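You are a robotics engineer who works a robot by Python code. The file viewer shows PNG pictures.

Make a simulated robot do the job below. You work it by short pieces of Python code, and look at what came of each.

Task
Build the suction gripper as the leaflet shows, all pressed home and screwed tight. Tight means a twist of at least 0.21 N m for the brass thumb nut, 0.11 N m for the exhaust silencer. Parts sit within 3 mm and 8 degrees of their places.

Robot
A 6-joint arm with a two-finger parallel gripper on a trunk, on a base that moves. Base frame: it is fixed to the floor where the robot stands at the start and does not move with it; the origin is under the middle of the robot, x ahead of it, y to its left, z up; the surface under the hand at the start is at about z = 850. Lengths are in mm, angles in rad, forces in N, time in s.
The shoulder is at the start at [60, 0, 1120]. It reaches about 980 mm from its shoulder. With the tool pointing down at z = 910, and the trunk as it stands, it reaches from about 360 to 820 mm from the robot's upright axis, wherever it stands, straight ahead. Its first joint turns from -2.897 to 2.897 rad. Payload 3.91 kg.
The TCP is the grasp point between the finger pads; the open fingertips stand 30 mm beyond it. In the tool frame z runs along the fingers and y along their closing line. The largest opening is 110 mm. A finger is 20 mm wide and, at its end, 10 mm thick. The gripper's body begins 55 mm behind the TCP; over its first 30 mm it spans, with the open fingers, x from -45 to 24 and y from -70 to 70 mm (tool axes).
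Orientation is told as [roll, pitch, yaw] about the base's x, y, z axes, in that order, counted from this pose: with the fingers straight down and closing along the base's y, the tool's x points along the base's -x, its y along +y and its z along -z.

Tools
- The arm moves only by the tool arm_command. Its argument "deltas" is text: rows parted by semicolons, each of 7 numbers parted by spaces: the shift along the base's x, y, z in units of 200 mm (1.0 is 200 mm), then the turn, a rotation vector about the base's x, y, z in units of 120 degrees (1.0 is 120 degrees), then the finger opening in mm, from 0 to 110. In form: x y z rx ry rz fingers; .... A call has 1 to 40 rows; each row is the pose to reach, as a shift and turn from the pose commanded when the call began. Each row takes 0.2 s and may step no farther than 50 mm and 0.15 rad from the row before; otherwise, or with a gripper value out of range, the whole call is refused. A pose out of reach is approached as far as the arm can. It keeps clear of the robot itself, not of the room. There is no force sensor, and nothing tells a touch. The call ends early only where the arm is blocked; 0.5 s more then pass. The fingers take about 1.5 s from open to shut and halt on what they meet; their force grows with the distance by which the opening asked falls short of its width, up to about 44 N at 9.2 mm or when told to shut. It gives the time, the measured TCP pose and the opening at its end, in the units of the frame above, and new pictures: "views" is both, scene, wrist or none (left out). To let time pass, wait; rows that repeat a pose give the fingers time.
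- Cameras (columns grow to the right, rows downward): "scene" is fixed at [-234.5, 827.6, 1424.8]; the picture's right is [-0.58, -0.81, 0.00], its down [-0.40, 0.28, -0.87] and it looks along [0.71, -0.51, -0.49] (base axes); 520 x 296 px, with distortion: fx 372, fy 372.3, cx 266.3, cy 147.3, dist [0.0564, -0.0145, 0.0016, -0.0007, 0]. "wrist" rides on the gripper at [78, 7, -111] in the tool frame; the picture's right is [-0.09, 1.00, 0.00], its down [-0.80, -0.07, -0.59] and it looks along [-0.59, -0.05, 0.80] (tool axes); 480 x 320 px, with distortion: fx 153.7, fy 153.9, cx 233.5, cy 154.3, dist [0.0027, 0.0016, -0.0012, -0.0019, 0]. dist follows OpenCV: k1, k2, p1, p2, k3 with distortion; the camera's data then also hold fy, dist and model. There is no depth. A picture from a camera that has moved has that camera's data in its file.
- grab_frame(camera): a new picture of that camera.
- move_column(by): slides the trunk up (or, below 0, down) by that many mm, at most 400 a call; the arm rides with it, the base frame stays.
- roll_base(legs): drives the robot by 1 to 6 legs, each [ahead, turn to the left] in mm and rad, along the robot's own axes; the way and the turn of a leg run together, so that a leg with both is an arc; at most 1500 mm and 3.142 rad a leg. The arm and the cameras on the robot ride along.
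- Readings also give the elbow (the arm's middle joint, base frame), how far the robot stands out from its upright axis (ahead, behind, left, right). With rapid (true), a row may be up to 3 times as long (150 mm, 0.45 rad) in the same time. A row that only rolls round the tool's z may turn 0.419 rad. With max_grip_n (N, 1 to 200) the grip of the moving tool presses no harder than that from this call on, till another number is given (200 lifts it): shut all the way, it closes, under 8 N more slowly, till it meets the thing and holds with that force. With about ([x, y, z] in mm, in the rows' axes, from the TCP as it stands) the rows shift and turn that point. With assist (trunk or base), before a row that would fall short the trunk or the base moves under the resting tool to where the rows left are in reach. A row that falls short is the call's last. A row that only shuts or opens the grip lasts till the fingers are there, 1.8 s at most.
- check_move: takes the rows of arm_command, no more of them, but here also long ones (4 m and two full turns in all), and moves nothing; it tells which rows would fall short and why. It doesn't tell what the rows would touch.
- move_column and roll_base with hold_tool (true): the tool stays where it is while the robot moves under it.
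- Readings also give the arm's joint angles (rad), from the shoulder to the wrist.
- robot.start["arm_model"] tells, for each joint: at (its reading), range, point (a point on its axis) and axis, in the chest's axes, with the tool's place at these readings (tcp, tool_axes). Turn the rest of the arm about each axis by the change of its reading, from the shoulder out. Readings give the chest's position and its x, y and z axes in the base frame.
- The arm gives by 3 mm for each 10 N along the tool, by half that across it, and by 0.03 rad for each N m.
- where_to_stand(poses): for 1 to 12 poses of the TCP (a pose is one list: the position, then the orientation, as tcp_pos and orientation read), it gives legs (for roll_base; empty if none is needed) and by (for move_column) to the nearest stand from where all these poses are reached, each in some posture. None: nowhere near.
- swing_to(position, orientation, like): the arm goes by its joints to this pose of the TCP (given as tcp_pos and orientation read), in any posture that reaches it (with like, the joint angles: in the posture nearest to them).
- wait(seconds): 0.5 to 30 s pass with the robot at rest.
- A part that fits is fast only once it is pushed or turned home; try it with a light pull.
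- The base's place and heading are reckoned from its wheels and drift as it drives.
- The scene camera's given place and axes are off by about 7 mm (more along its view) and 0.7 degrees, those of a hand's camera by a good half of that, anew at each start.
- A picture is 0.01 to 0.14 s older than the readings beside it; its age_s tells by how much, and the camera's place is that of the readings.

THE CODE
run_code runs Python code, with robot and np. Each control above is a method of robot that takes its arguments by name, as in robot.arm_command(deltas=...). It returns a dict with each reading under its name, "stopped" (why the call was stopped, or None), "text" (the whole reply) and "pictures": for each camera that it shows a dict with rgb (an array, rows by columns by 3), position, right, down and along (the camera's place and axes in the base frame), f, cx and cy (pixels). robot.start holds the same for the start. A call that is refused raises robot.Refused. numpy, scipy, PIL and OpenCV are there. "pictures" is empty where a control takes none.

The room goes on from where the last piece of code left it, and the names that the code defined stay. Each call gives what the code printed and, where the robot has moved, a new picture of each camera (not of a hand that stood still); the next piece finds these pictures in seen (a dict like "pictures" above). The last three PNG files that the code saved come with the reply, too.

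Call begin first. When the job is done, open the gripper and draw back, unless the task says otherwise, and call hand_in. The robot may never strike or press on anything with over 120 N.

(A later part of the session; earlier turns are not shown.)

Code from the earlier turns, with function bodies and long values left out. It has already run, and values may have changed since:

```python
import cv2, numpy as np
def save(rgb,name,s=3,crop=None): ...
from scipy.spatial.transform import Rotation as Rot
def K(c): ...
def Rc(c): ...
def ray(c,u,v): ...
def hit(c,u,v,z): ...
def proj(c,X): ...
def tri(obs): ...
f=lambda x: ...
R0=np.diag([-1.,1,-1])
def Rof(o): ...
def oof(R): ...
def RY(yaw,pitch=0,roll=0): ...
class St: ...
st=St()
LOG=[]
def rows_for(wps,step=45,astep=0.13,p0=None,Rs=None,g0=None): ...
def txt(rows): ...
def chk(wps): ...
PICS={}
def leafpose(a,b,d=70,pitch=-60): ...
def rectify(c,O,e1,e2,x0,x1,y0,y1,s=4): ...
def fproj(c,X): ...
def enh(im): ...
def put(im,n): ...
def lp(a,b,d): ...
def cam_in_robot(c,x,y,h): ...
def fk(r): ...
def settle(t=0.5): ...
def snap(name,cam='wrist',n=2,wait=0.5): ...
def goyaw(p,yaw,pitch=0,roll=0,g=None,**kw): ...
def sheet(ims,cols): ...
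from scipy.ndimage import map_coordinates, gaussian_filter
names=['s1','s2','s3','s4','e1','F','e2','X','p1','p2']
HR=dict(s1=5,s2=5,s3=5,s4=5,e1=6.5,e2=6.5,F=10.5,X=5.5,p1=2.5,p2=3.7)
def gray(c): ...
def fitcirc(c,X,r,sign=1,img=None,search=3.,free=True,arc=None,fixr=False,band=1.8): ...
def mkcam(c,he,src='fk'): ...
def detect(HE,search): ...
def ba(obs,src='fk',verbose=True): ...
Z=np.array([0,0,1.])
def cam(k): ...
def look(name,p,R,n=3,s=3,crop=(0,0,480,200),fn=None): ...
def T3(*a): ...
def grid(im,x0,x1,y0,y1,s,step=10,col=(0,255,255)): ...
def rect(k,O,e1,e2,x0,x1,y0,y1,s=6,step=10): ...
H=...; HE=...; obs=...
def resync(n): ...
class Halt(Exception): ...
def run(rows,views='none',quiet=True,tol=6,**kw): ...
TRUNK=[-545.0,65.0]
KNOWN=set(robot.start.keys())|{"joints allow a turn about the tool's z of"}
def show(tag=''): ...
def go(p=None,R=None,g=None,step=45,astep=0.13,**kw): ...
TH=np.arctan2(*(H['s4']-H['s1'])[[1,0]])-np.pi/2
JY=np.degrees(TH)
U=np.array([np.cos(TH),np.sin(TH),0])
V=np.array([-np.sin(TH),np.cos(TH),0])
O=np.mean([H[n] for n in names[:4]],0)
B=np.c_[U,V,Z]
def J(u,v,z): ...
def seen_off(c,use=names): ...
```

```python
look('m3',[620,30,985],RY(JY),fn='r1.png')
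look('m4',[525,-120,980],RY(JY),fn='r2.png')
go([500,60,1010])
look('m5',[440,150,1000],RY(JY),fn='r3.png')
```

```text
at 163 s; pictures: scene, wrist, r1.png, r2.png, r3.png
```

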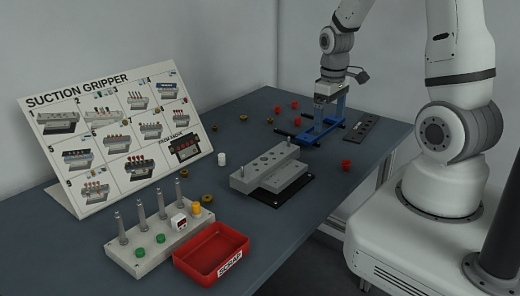

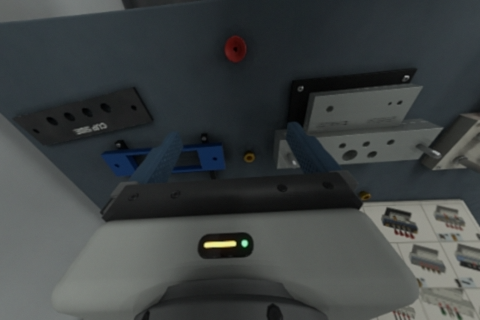

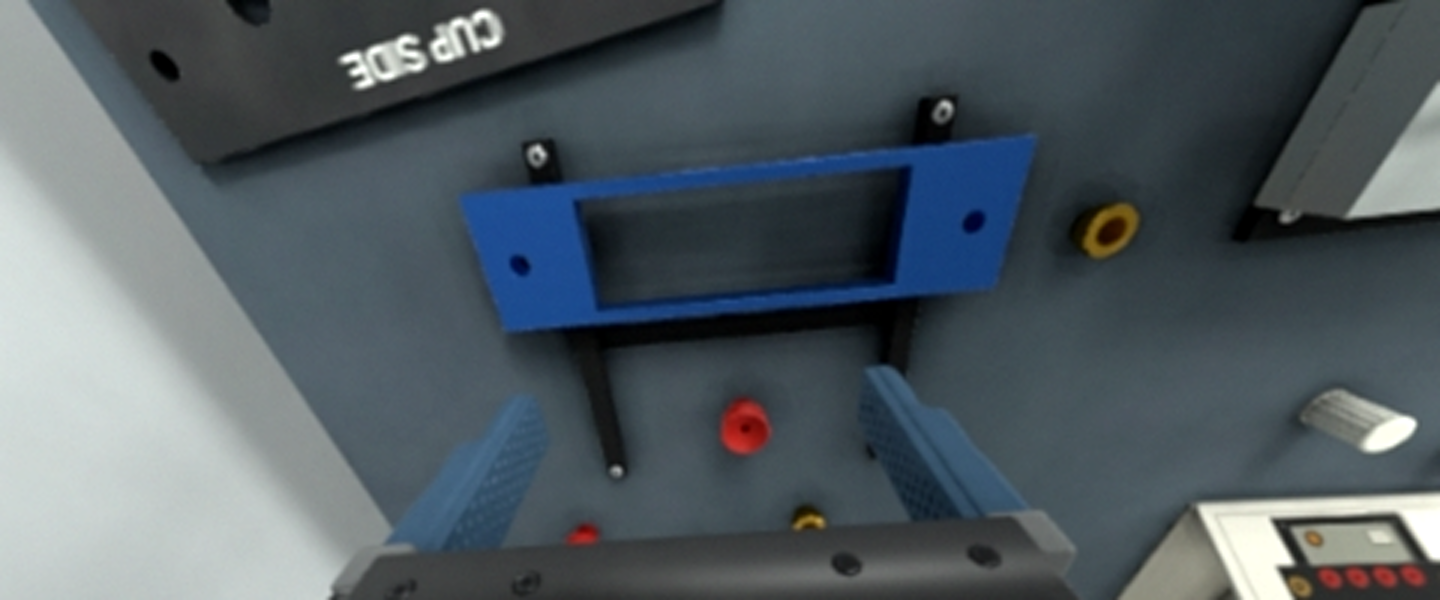

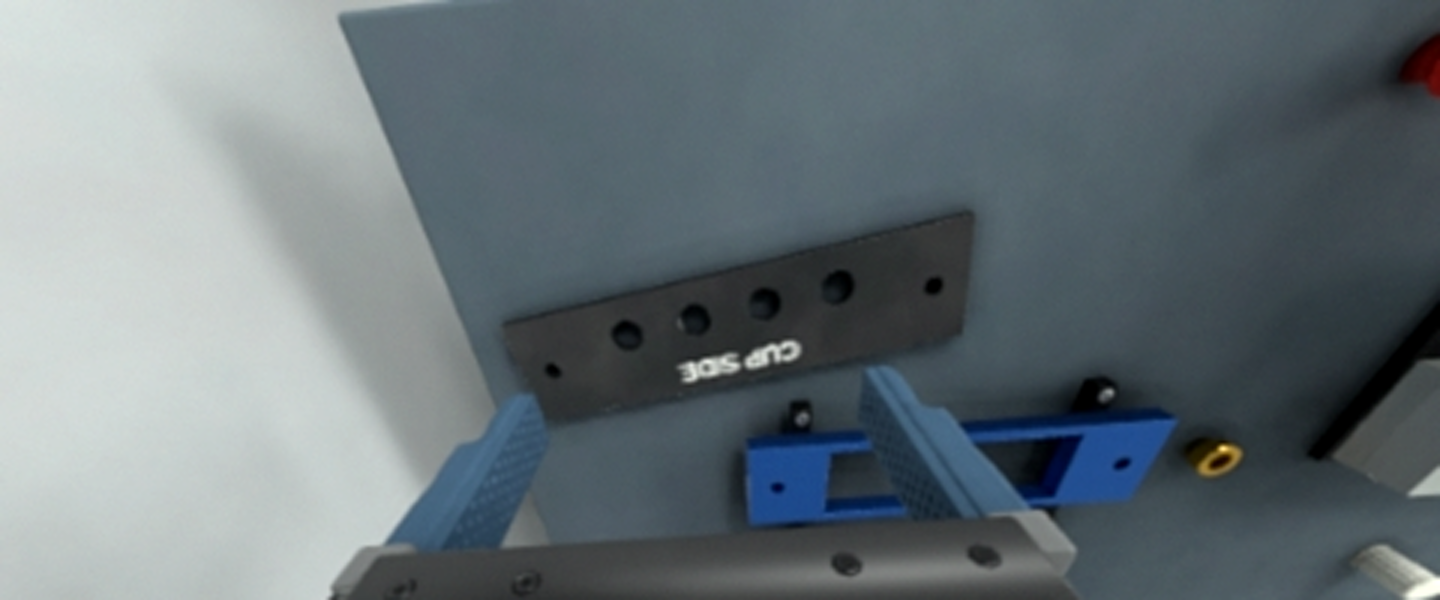

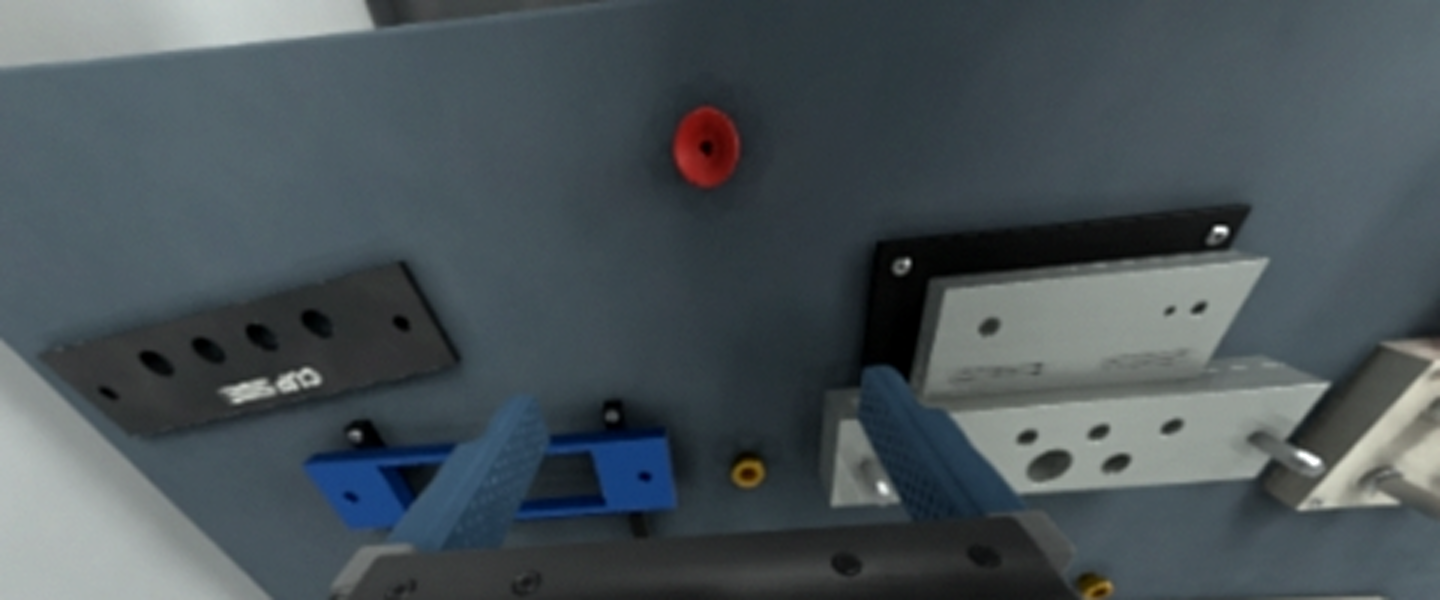

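```python
PT={}
for n,a in dict(filt=[('m0',603,292),('m3',1390,433),('k0',354,512)],bA=[('m0',836,339),('k0',521,521)],bB=[('m1',478,201),('m2',874,324),('m0',99,435)],
  bC=[('m1',838,408),('m2',1111,481)],bD=[('m3',1110,231),('m4',1218,459),('m5',748,473)],nB=[('m1',614,388),('m0',273,542)],
  cupA=[('m2',801,106),('m3',746,430)],cupB=[('m1',102,250),('m2',558,368)],cupC=[('m1',317,294),('m2',718,398)],
  bl1=[('m3',519,265),('m4',777,488),('m5',350,497)],bl2=[('m3',973,222),('m4',1122,464),('m5',644,476)],
  pl1=[('m3',164,65),('m4',552,371),('m5',107,392)],pl2=[('m4',933,286),('m5',401,323)],tc=[('m4',340,15),('m4',340,15)][:0]).items():
    if a: X,e=T3(*a); PT[n]=X; print(n,X,e)
print('rack bottom',T3(('k1',464,156),('k0',541,226)),T3(('k1',963,82),('k0',943,168)))
for n,a in dict(g1=[('k0',790,260),('k1',768,230),('k2',730,415)],g2=[('k0',891,247),('k1',884,214),('k2',736,479)],sil=[('k0',592,298),('k1',549,300),('k2',714,256)],
  t1=[('k0',602,452),('k1',588,442),('k2',569,302)],t2=[('k0',709,442),('k1',683,436),('k2',605,418)],t3=[('k0',818,431),('k1',779,426),('k2',632,505)],
  nA=[('k0',508,363),('k1',463,298),('k2',595,64)]).items():
    X,e=T3(*a); PT[n]=X; print(n,X,e)
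def side(k,X,w=25,z0=845,z1=905,s=8,step=10):
    c=cam(k) if isinstance(k,str) else k
    d=np.array(X)-c['position'];d[2]=0;d/=np.linalg.norm(d); e=np.cross(d,Z)
    return rect(c,[X[0],X[1],0],e,Z,-w,w,z0,z1,s,step)
put(sheet([side('k1',PT['filt']),side('m3',PT['filt']),side('m0',PT['bB']),side('m1',PT['cupB']),side('k1',PT['nA']),side('m0',PT['nB']),side('d4',PT['bA']),side('k1',PT['g1'])],4),'r1.png')
put(sheet([side('k1',PT['t1'],z0=870,z1=970),side('k1',PT['t2'],z0=870,z1=970),side('k1',PT['sil'],z0=870,z1=970),side('c14',PT['t1'],z0=870,z1=970)],4),'r2.png')
```

```text
filt [598.1  415.01 881.79] [[0.5, -1.2], [-1.0, -0.8], [-0.1, 1.3]]
bA [602.72 530.36 863.55] [[-0.4, -0.8], [0.3, 0.5]]
bB [747.72 136.7  865.43] [[0.1, 0.0], [-0.0, 0.8], [-0.4, -0.7]]
bC [809.21 326.88 865.47] [[0.1, -0.3], [-0.1, 0.3]]
bD [542.49 205.4  866.14] [[-0.0, -0.4], [-0.2, 0.0], [0.1, 0.2]]
nB [825.52 202.7  864.1 ] [[0.2, 0.4], [-0.2, -0.3]]
cupA [673.4   68.93 878.33] [[-0.2, -0.0], [0.1, 0.0]]
cupB [798.96 -15.44 877.07] [[0.0, -0.5], [-0.1, 0.4]]
cupC [798.79  67.43 876.61] [[0.1, -0.6], [-0.1, 0.5]]
bl1 [611.03 -54.13 877.83] [[-0.0, -0.0], [-0.0, -0.3], [0.0, 0.3]]
bl2 [551.8  136.29 877.44] [[0.2, -0.3], [-0.2, -0.3], [0.1, 0.4]]
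pl1 [ 571.9  -192.57  859.01] [[-0.4, 0.0], [0.0, -0.7], [0.3, 0.5]]
pl2 [486.85 -11.66 859.46] [[0.0, -0.4], [0.1, 0.3]]
rack bottom (array([383.3 , 548.05, 847.71]), [[-0.5, -0.0], [0.4, 0.1]]) (array([318.89, 753.45, 849.7 ]), [[2.4, -0.0], [-1.9, 0.4]])
g1 [368.67 681.58 884.49] [[-0.3, -0.1], [0.2, -0.1], [-0.1, 0.2]]
g2 [353.74 730.3  884.13] [[-0.3, -0.2], [0.4, 0.1], [-0.1, -0.0]]
sil [397.57 586.84 909.05] [[-0.3, 0.1], [0.9, 0.1], [0.3, -0.5]]
t1 [452.31 602.55 955.9 ] [[0.1, -0.6], [0.6, 0.5], [-0.3, -0.9]]
t2 [436.35 650.88 957.68] [[-0.2, -0.9], [0.4, 0.5], [-0.6, -0.2]]
t3 [420.58 698.33 958.38] [[-0.2, -1.4], [0.7, 1.1], [-0.8, -0.6]]
nA [462.05 528.94 863.35] [[-0.1, -0.4], [0.2, 0.2], [-0.3, -0.2]]
at 163 s; pictures: r1.png, r2.png
```

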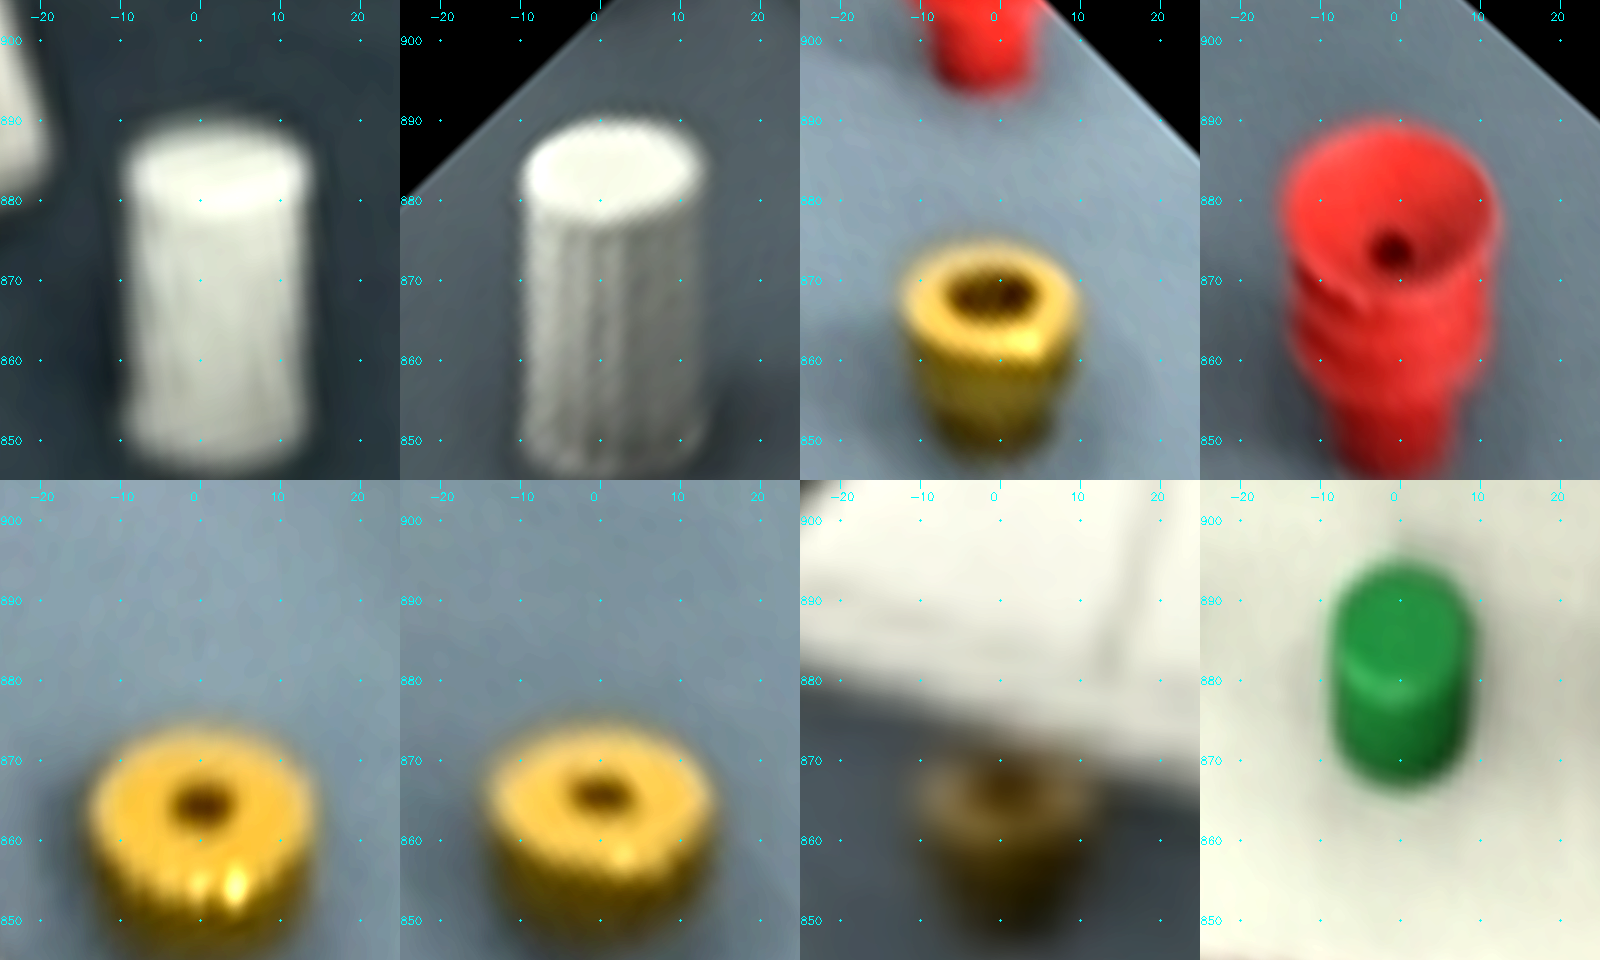

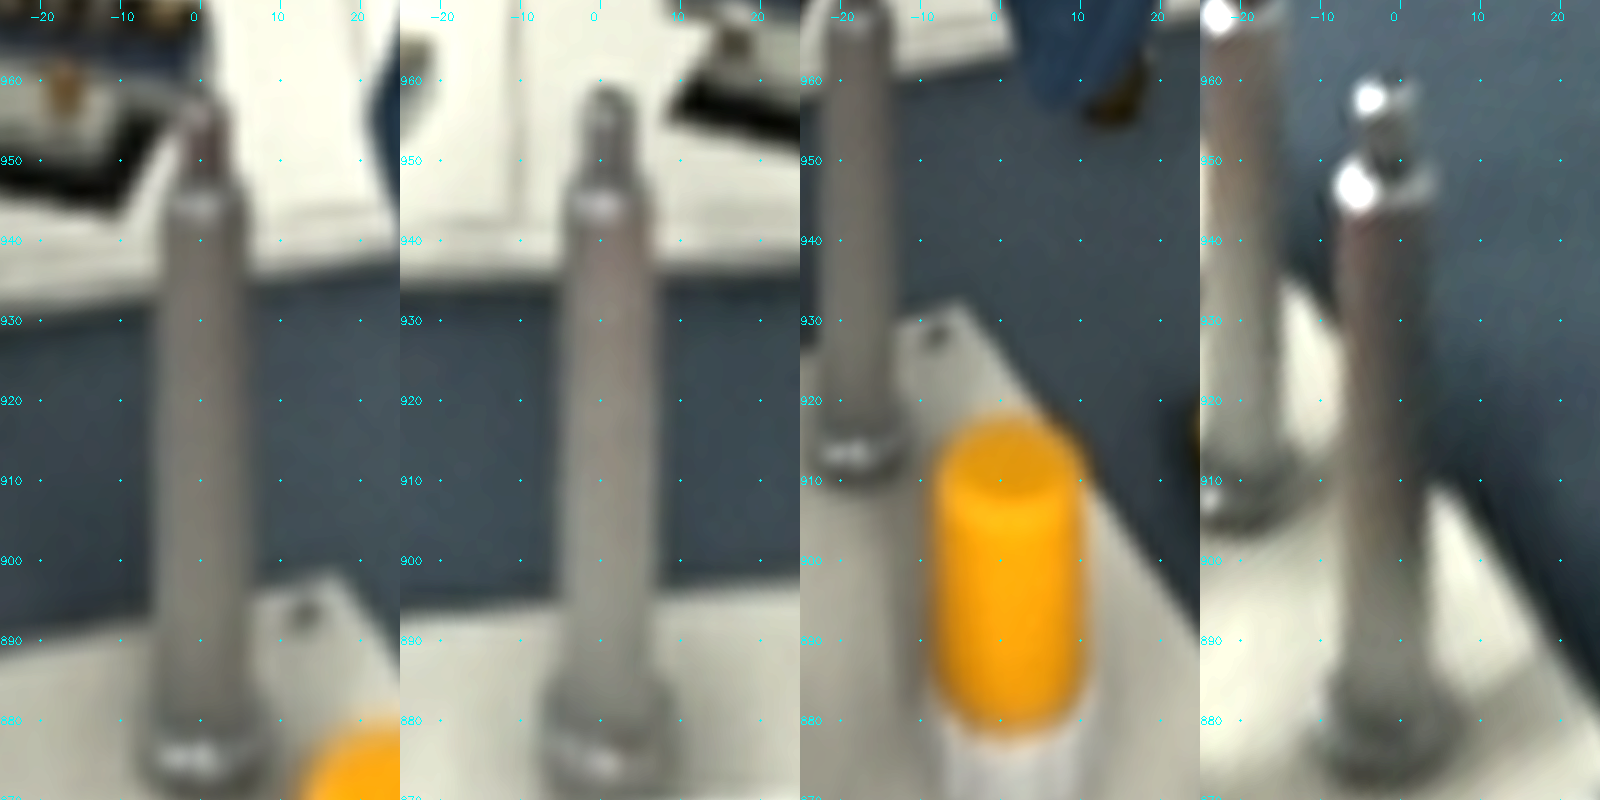

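```python
go(J(10,70,1010),RY(JY))
def grip(g,n=1,**kw):
    return run([(st.p.copy(),st.R.copy(),g)]*n,**kw)
ims=[]
for g in (60,30,0):
    grip(g); c=snap('g%d'%g); print(g,st.last['grip_width']); ims.append(cv2.resize(enh(c['rgb'][90:200,160:320]),None,fx=5,fy=5,interpolation=cv2.INTER_CUBIC))
put(sheet(ims,2),'r1.png')
go(J(10,70,955)); settle(); show()
for z in np.arange(948,936,-1.5):
    go(J(10,70,z)); settle(); pf=fk(st.last)[0]; print(z,pf[2].round(2),st.last['tcp_pos'][2])
    if pf[2]-z>4: break
snap('touch'); save(enh(PICS['touch']['rgb']),'r2.png',5,(100,50,400,200))
go(J(10,70,970))
```

```text
60 59.6
30 30.4
0 0.0
 t 170.9 fk [437.19 416.15 953.87] err [-1.22  0.36 -1.13] rot [-0.14  0.07 -0.17] g 0.0
948.0 946.97 947.1
946.5 944.82 944.8
945.0 943.95 944.0
943.5 943.08 942.2
942.0 942.21 942.8
940.5 941.8 942.8
939.0 941.8 942.8
937.5 942.21 942.8
at 180 s; pictures: scene, wrist, r1.png, r2.png
```

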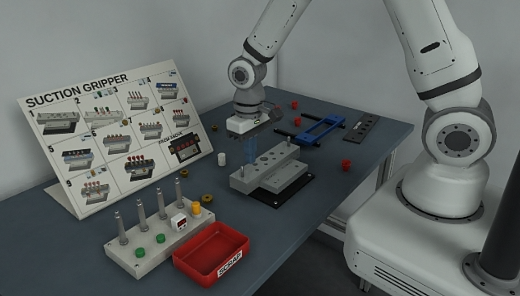

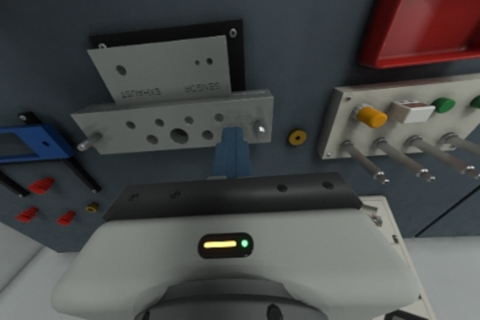

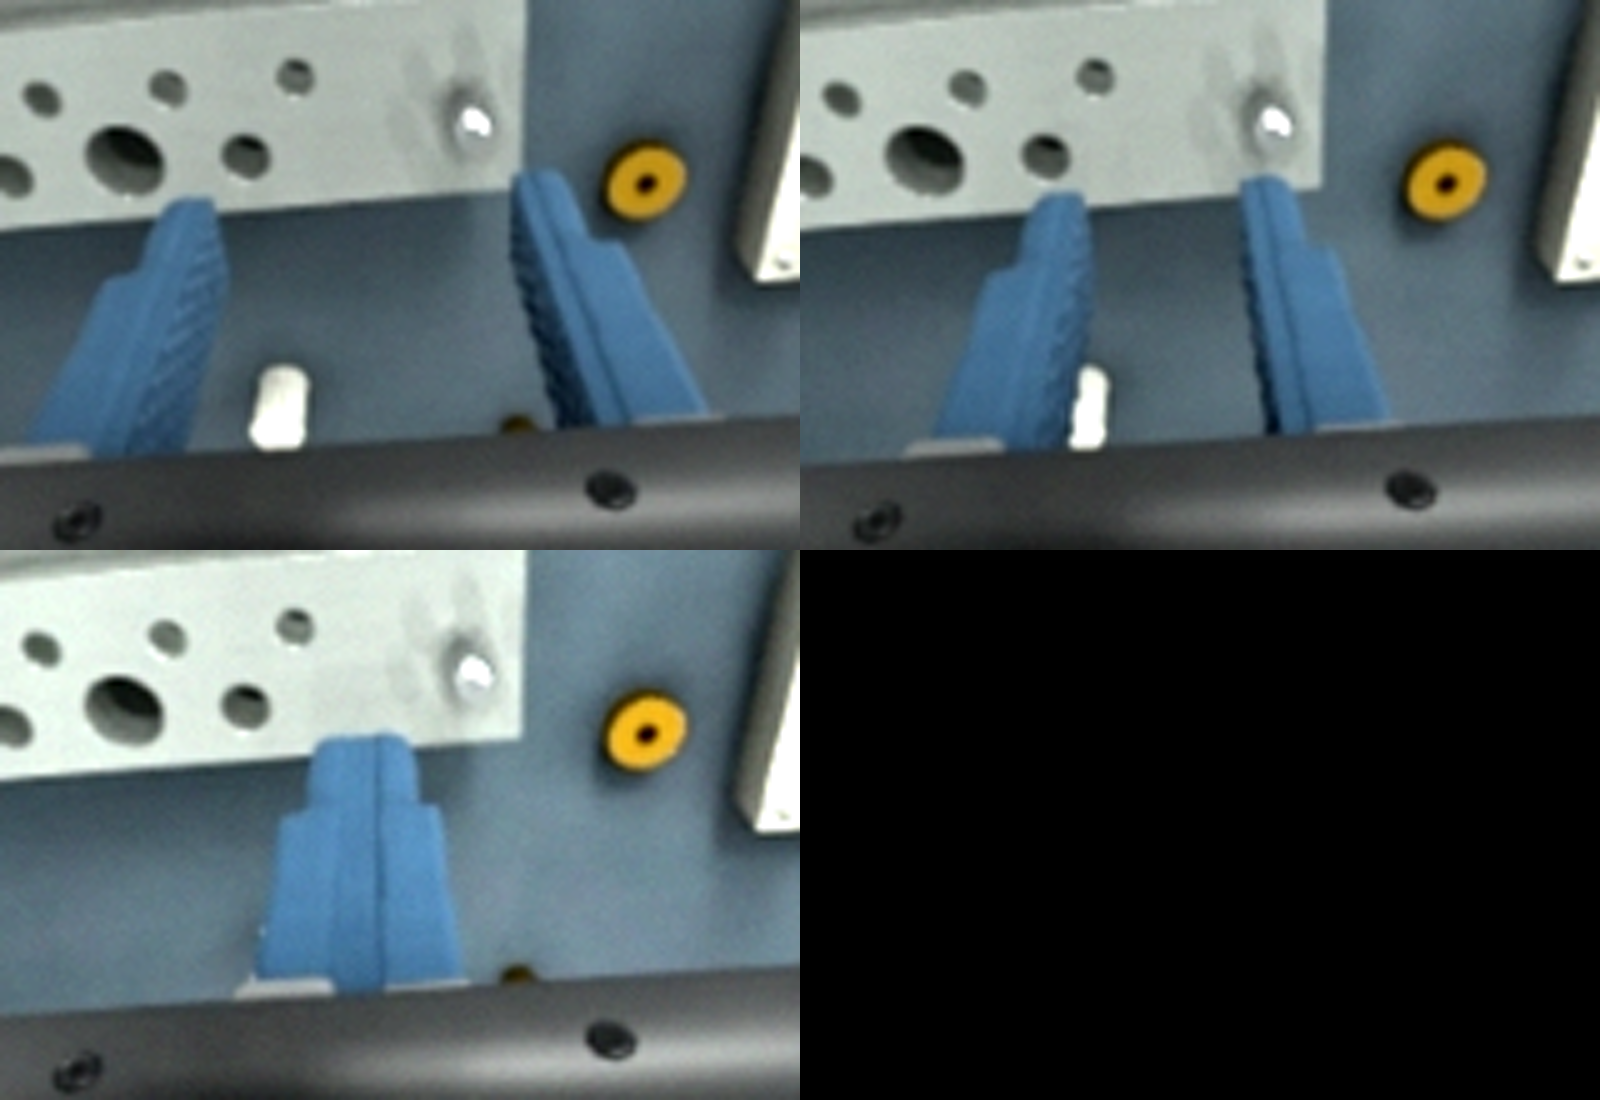

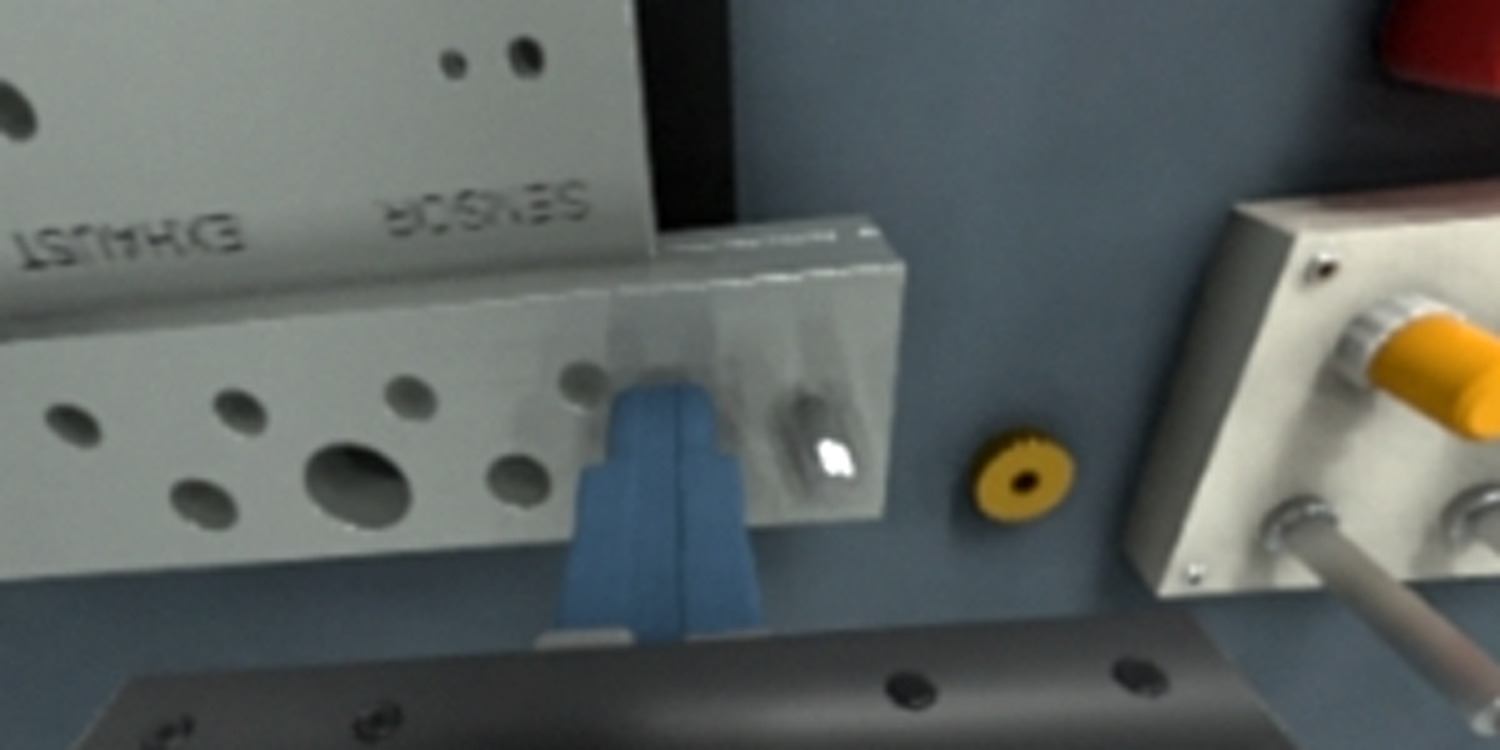

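```python
def tcam(k):
    c=PICS[k] if isinstance(k,str) else k
    return mkcam(c,HE,(np.zeros(3),np.eye(3)))
EX,EY,EZ=np.eye(3)
put(sheet([rect(tcam(k),[10,0,0],EY,-EZ,-40,40,-40,45,9) for k in('g0','g30')],2),'r1.png')
```

```text
at 180 s; pictures: r1.png
```

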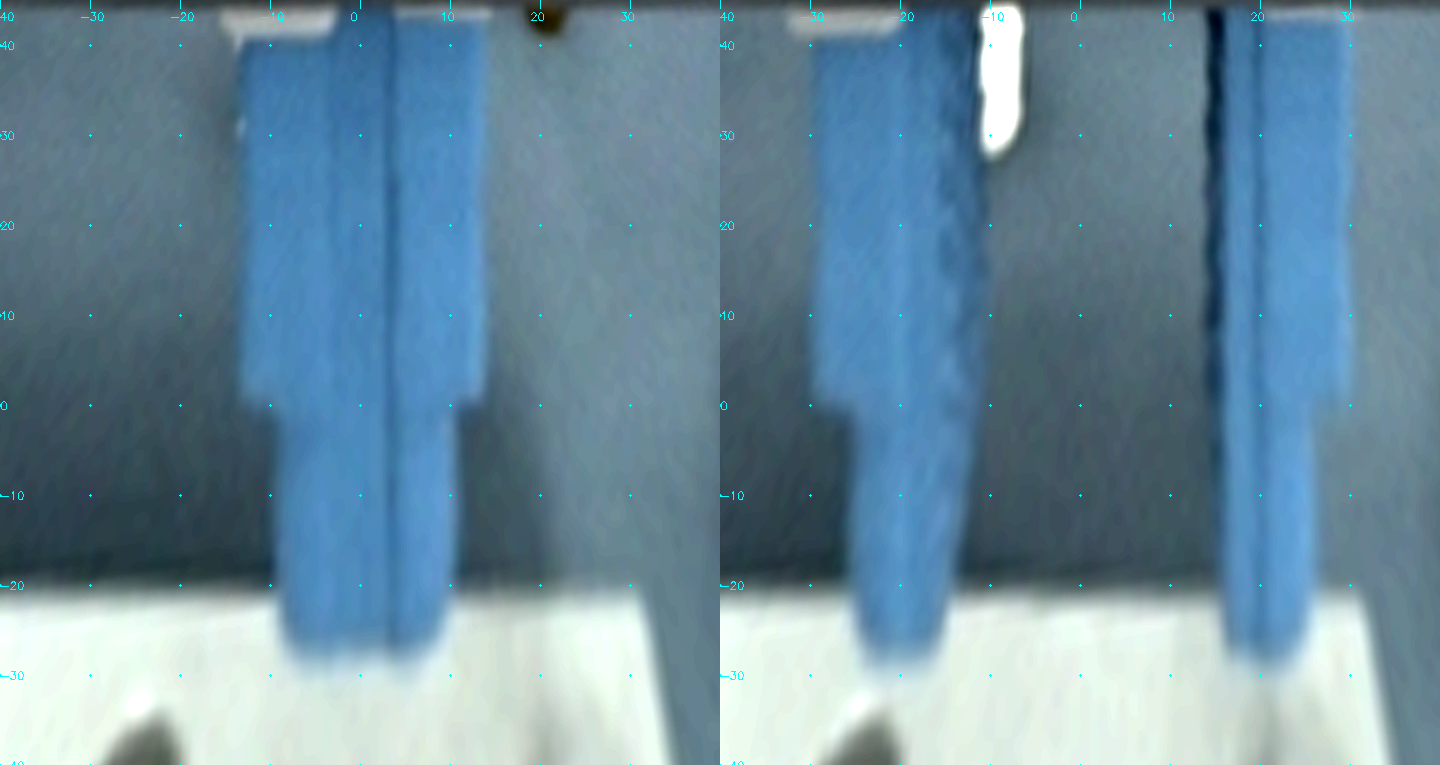

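```python
def fine(p,R=None,tol=.45,n=4,zt=.7,wait=.5):
    """bring the joint-angle pose to p; returns it"""
    p=np.array(p,float)
    if R is not None or np.linalg.norm(st.p-p)>3: go(p,R)
    for i in range(n):
        settle(wait); e=p-fk(st.last)[0]
        if np.linalg.norm(e[:2])<tol and abs(e[2])<zt: break
        if i<n-1: go(st.p+e*.8)
    return fk(st.last)[0]
def greenimg(c): x=c['rgb'].astype(float); return x[...,1]-x[...,0]
go(J(10,70,1020),g=40)
RJ=RY(JY)
for i,n in enumerate(['g1','g2']):
    look('o'+n,np.array([*PT[n][:2],1000])+79*U-7*V,RJ)
look('ot',np.array([*PT['t2'][:2],1000])+79*U+18*V,RJ,fn='r2.png')
for n in ['g1','g2']:
    c=cam('o'+n); X,r,rms,q=fitcirc(c,[*PT[n][:2],886],9,sign=-1,img=greenimg(c)); print(n,X,r,rms,q); PT[n]=X
    X,e=tri([(c,*fproj(c,X)[0])]+[(cam('k1'),f(u),f(v)) for u,v in [dict(g1=(769,228),g2=(884,213))[n]]]);print(X,e)
# rack top from its corners
print(T3(('k0',531,238),('k1',459,203),('k2',764,161)),T3(('k0',591,418),('k1',563,347),('k2',535,194)))
put(sheet([side('k1',PT['g1'],z0=860,z1=900,s=12,step=5),side('k1',PT['g2'],z0=860,z1=900,s=12,step=5),rect('og1',PT['g1'],-V,U,-25,25,-20,20,12,5),rect('og2',PT['g2'],-V,U,-25,25,-20,20,12,5)],2),'r1.png')
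```

```text
g1 [368.51 682.01 886.  ] 8.457899296197315 0.08477114597166376 13.94098581962293
[368.55 681.96 883.54] [[-0.1, 0.0], [0.0, -0.0]]
g2 [352.62 729.88 886.  ] 8.479271907192901 0.070149723343525 14.268485701633939
[352.85 729.62 884.21] [[-0.3, 0.2], [0.3, -0.1]]
(array([381.79, 550.02, 876.96]), [[-0.2, -1.2], [0.1, 0.6], [-0.9, 0.1]]) (array([486.16, 583.09, 876.07]), [[-0.4, -0.1], [0.1, -0.1], [-0.1, 0.4]])
at 186 s; pictures: scene, wrist, r2.png, r1.png
```

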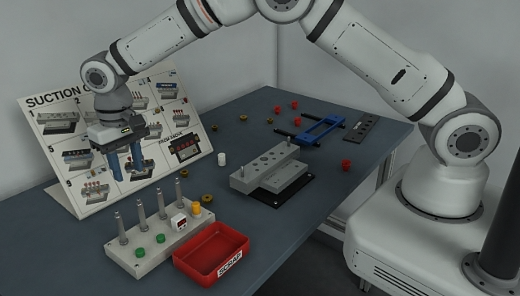

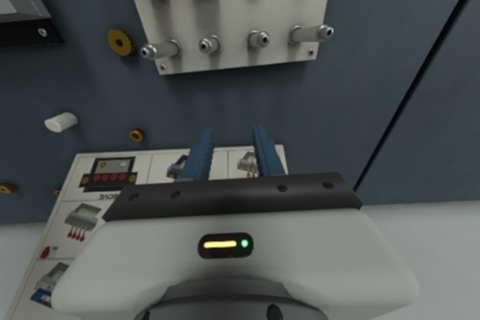

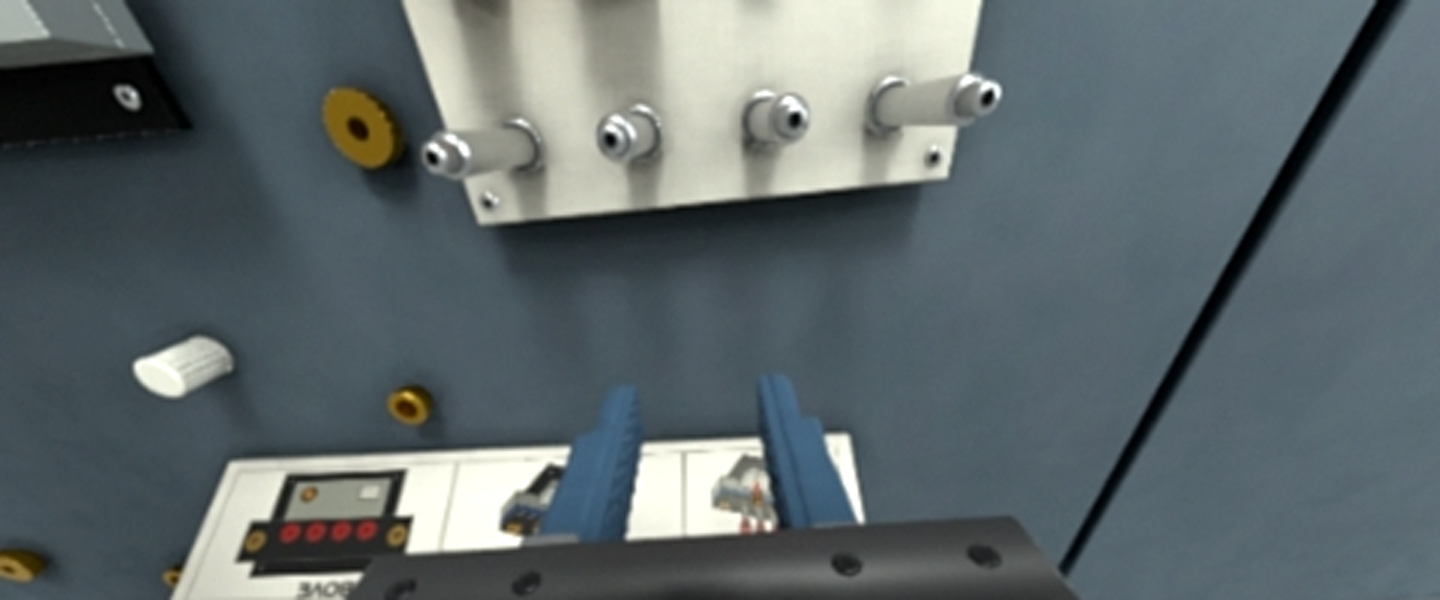

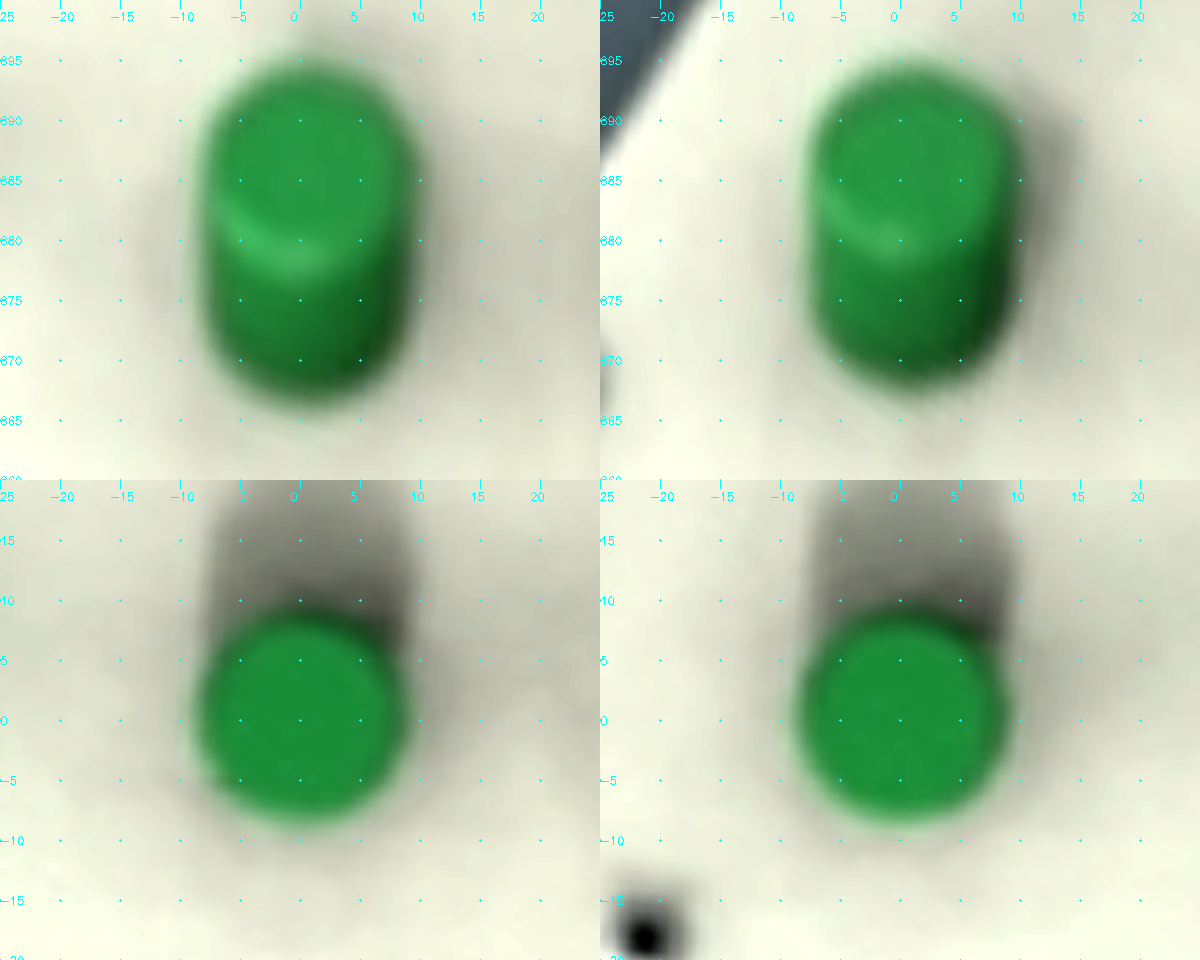

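```python
def at(X,z): return np.array([X[0],X[1],z],float)
def handview(k,zc=20,w=30,z0=-65,z1=10,s=9,x=0):
    return rect(tcam(k),[x,0,0],EY,-EZ,-w,w,z0,z1,s,5)
def topview(k,zt,w=25,s=10):
    return rect(tcam(k),[0,0,zt],EY,EX,-w,w,-w,w,s,5)
def zoom(k,box=(150,60,330,190),s=6):
    return cv2.resize(enh(PICS[k]['rgb'][box[1]:box[3],box[0]:box[2]]),None,fx=s,fy=s,interpolation=cv2.INTER_CUBIC)
go(at(PT['g2'],1000),RJ,g=32)
go(at(PT['g2'],925),step=30); fine(at(PT['g2'],925))
go(st.p-[0,0,18],step=9); print(fine(at(PT['g2'],907)))
c=snap('pg2'); show()
put(sheet([handview('pg2'),topview('pg2',c['fk'][0][2]-886)],2),'r1.png')
```

```text
[352.34 730.22 906.94]
 t 192.1 fk [352.34 730.22 906.94] err [-1.37 -1.09 -0.7 ] rot [-0.17  0.08 -0.2 ] g 32.1
at 192 s; pictures: scene, wrist, r1.png
```

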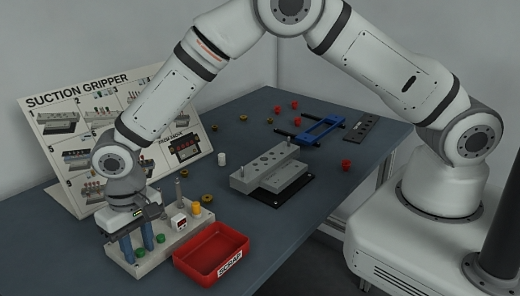

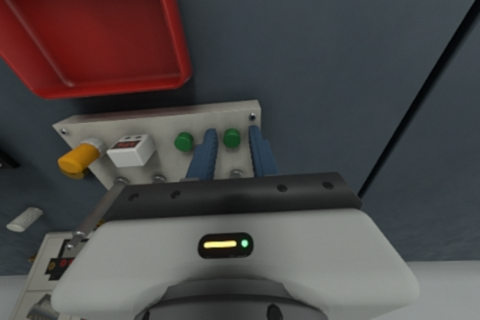

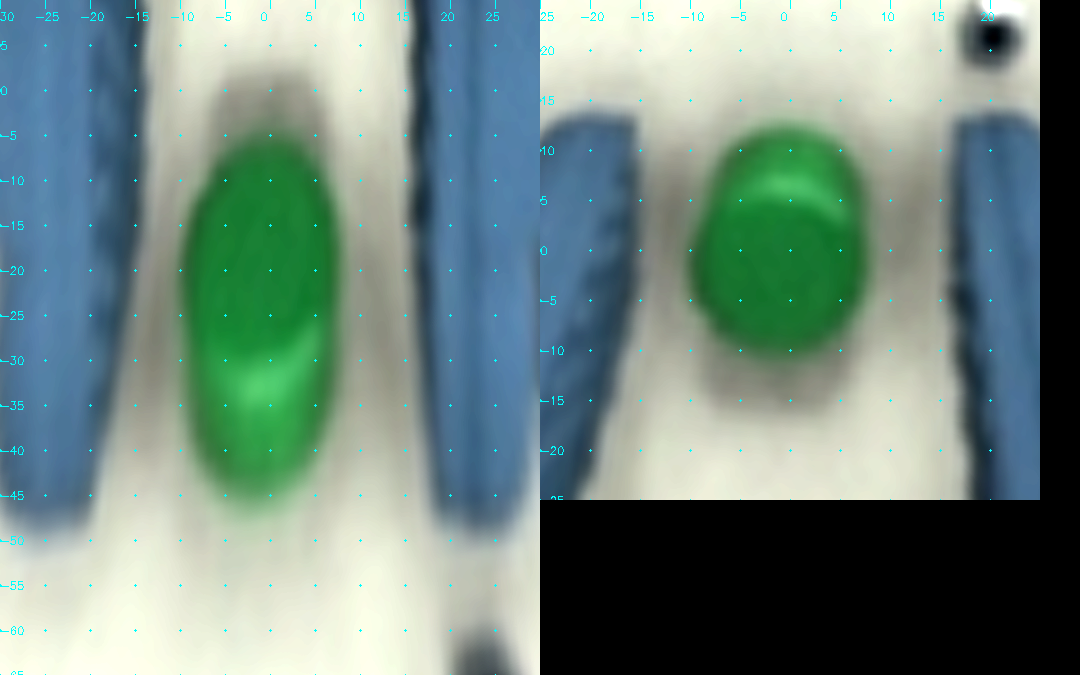

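```python
def touch(zmin,dz=1.0,lag=2.8,verbose=True):
    """lower in steps until the arm lags; returns joint-angle z at the stop"""
    e0=fk(st.last)[0][2]-st.p[2]; out=[]
    while st.p[2]>zmin:
        go(st.p-[0,0,dz],tol=12); z=fk(st.last)[0][2]; out.append((round(st.p[2],1),round(z,1)))
        if z-st.p[2]-e0>lag: break
    settle(); z=fk(st.last)[0][2]
    if verbose: print('touch',[(float(a),float(b)) for a,b in out],'->',round(z,2),'lag',round(z-st.p[2]-e0,2))
    return z
z=touch(900); c=snap('pg2t'); show()
go(st.p+[0,0,5]); settle(); show()
```

```text
touch [(906.6, 905.7), (905.6, 906.9), (904.6, 905.7), (903.6, 905.7), (902.6, 905.7)] -> 905.71 lag 3.78
 t 195.2 fk [352.61 730.75 905.71] err [-1.1  -0.56  3.08] rot [-0.02  0.01 -0.09] g 32.1
 t 196.4 fk [353.34 729.48 907.55] err [-0.38 -1.83 -0.09] rot [-0.22  0.11 -0.2 ] g 31.9
at 196 s; pictures: scene, wrist
```

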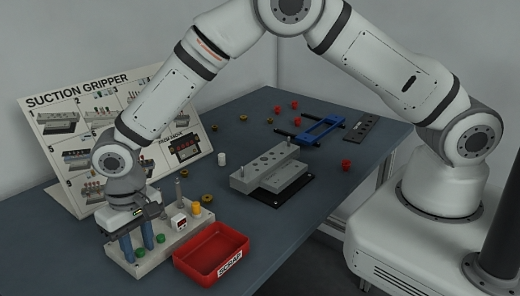

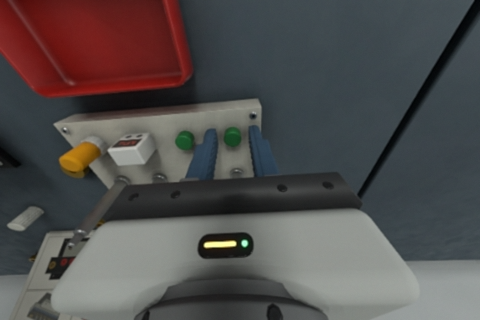

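```python
def hcam(k):
    c=PICS[k] if isinstance(k,str) else k
    return mkcam(c,HE,(np.zeros(3),R0))
from scipy.spatial import ConvexHull
def outline(c,X,prof,n=72):
    th=np.linspace(0,2*np.pi,n,endpoint=False); D=np.stack([np.cos(th),np.sin(th),0*th],1)
    Pn=np.concatenate([np.array([X[0],X[1],z])+D*r for r,z in prof]); Nn=np.tile(D,(len(prof),1)); uv=fproj(c,Pn)
    h=ConvexHull(uv).vertices; a=uv[h]; t=np.roll(a,-1,0)-np.roll(a,1,0); N=np.c_[t[:,1],-t[:,0]]; N/=np.linalg.norm(N,axis=1)[:,None]
    N*=np.sign(((a-a.mean(0))*N).sum(1))[:,None]
    return Pn[h],a,N,Nn[h]
def fitsil(c,X,prof,img,sel=None,band=2.2,its=4,bias=True):
    """img is high inside the part"""
    X=np.array(X[:2],float); b=0
    for it in range(its):
        Pn,a,N,Nn=outline(c,X,prof)
        if sel is not None: m=sel(Nn,Pn); Pn,a,N=Pn[m],a[m],N[m]
        s=np.arange(-band,band+.01,.1)+b
        def sm(o): q=a[:,None]+N[:,None]*(s[None,:,None]+o); return map_coordinates(img,[q[...,1],q[...,0]],order=1,mode='nearest')
        I=sm(-.5)-sm(.5); q=np.maximum(I.max(1),0); w=np.maximum(I-.5*I.max(1,keepdims=True),0)+1e-9; e=(w*s).sum(1)/w.sum(1)
        A=np.c_[((fproj(c,Pn+[1,0,0])-a)*N).sum(1),((fproj(c,Pn+[0,1,0])-a)*N).sum(1),np.ones(len(a))*(1 if bias else 0)]
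        W=np.minimum(q/(np.median(q)+1e-6),1);W2=W.copy()
        for k in range(4):
            x=np.linalg.lstsq(np.r_[A*W2[:,None],np.eye(3)*.05],np.r_[e*W2,0,0,0],rcond=None)[0]; res=e-A@x; W2=W/np.sqrt(1+(res/.3)**2)
        X=X+x[:2]; b=x[2]
    return X,round(b,2),round(float(np.sqrt(np.mean((res*W)**2))),2)
def overlay(c,items,box=None,s=10,pad=22):
    if box is None:
        u,v=np.mean(outline(c,*items[0])[1],0); box=(int(max(0,u-pad*1.3)),int(max(0,v-pad)),int(min(480,u+pad*1.3)),int(v+pad))
    im=cv2.resize(enh(c['rgb'][box[1]:box[3],box[0]:box[2]]),None,fx=s,fy=s,interpolation=cv2.INTER_CUBIC)
    for X,prof in items:
        for r,z in prof:
            for q in outline(c,X,[(r,z)],36)[1]: cv2.circle(im,tuple(np.round((q-box[:2]+.5)*s-.5).astype(int).tolist()),1,(255,0,255),-1)
    return im
TIP=29.4; ZR=876.6; ZT=850.6; ZJ=912.6; ZL=896.5; YC=0.3
def gprof(zb): return [(8.5,zb),(8.5,zb+10),(7.5,zb+11)]
for k in('og2','k0','k1','pg2','pg2t'): print(k,fitsil(cam(k),PT['g2'],gprof(ZR),greenimg(PICS[k])))
c=snap('tmp'); zb=ZR-c['fk'][0][2]; h=fitsil(hcam(c),(0,0),gprof(zb),greenimg(c)); print('hand',h,zb)
h2=fitsil(hcam('pg2t'),(0,0),gprof(-TIP),greenimg(PICS['pg2t'])); print('hand at touch',h2)
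put(sheet([overlay(hcam(c),[(h[0],gprof(zb))]),overlay(hcam('pg2t'),[(h2[0],gprof(-TIP))])],2),'r1.png')
```

```text
og2 (array([352.63, 729.89]), np.float64(-0.04), 0.07)
k0 (array([353.46, 731.09]), np.float64(-0.58), 0.24)
k1 (array([353.39, 729.4 ]), np.float64(-0.14), 0.21)
pg2 (array([353.91, 729.6 ]), np.float64(-0.06), 0.3)
pg2t (array([353.84, 730.13]), np.float64(-0.09), 0.31)
hand (array([ 0.24, -0.23]), np.float64(-0.15), 0.28) -30.949016382079094
hand at touch (array([ 1.16, -0.96]), np.float64(-0.07), 0.31)
at 197 s; pictures: scene, wrist, r1.png
```

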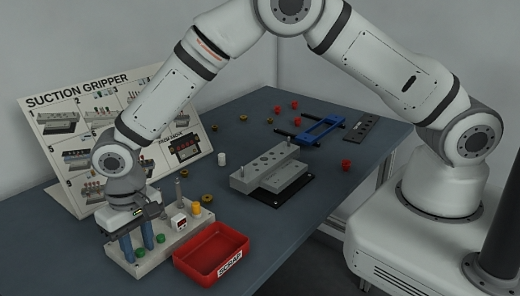

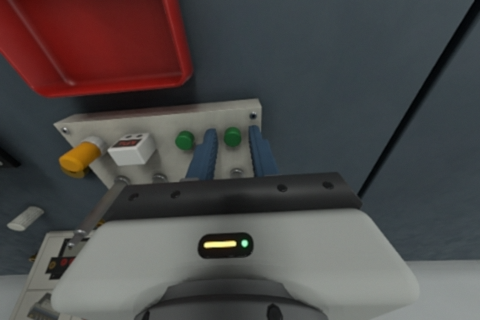

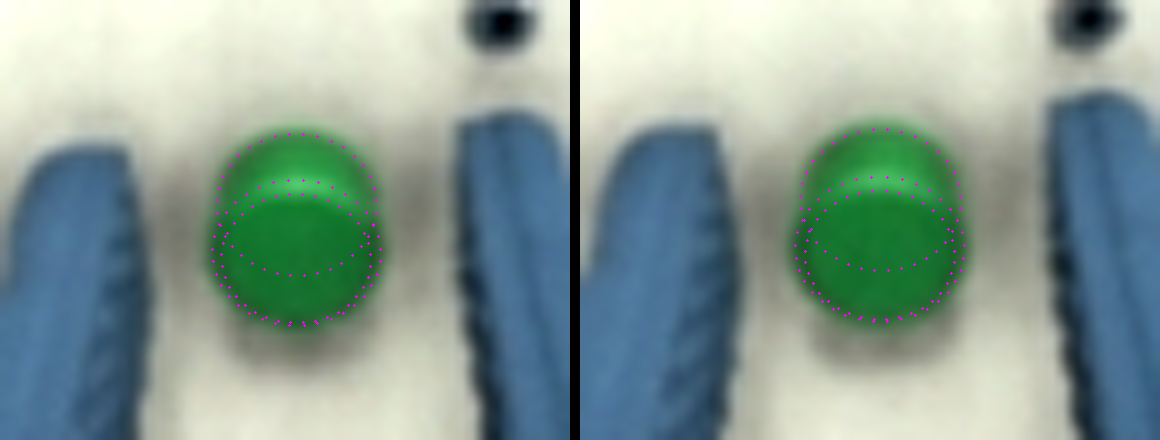

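```python
def gprof(zb): return [(8.5,zb),(8.5,zb+11),(7.5,zb+12)]
print(fitsil(hcam('pg2t'),(0,0),gprof(-TIP),greenimg(PICS['pg2t'])))
go(st.p-[0,0,.5])
grip(0,max_grip_n=30); c=snap('hg2a'); show(); zb=ZR-c['fk'][0][2]
print('hand',zb,fitsil(hcam(c),(0,0),gprof(zb),greenimg(c)))
go(st.p+[0,0,10],step=3); settle(); show()
go(st.p+[0,0,30],step=8); c=snap('hg2b'); show()
h=fitsil(hcam(c),(0,0),gprof(zb),greenimg(c)); print(h)
put(sheet([overlay(hcam('hg2a'),[(h[0],gprof(zb))]),overlay(hcam(c),[(h[0],gprof(zb))])],2),'r1.png')
s=snap('sg','scene',n=4,wait=0); save(enh(s['rgb']),'r2.png',8,(90,190,200,280))
```

```text
(array([ 0.81, -0.91]), np.float64(-0.26), 0.26)
 t 199.1 fk [353.96 730.69 908.07] err [ 0.25 -0.62  0.94] rot [-0.12  0.06 -0.09] g 16.7
hand -31.471940127274024 (array([ 0.76, -0.12]), np.float64(-0.25), 0.4)
 t 200.9 fk [353.89 730.55 917.26] err [ 0.18 -0.76  0.12] rot [-0.17  0.08 -0.2 ] g 16.7
 t 202.5 fk [353.35 729.51 946.02] err [-0.36 -1.8  -1.12] rot [-0.27  0.14 -0.2 ] g 16.7
(array([ 0.3, -0. ]), np.float64(-0.23), 0.38)
at 203 s; pictures: scene, wrist, r1.png, r2.png
```

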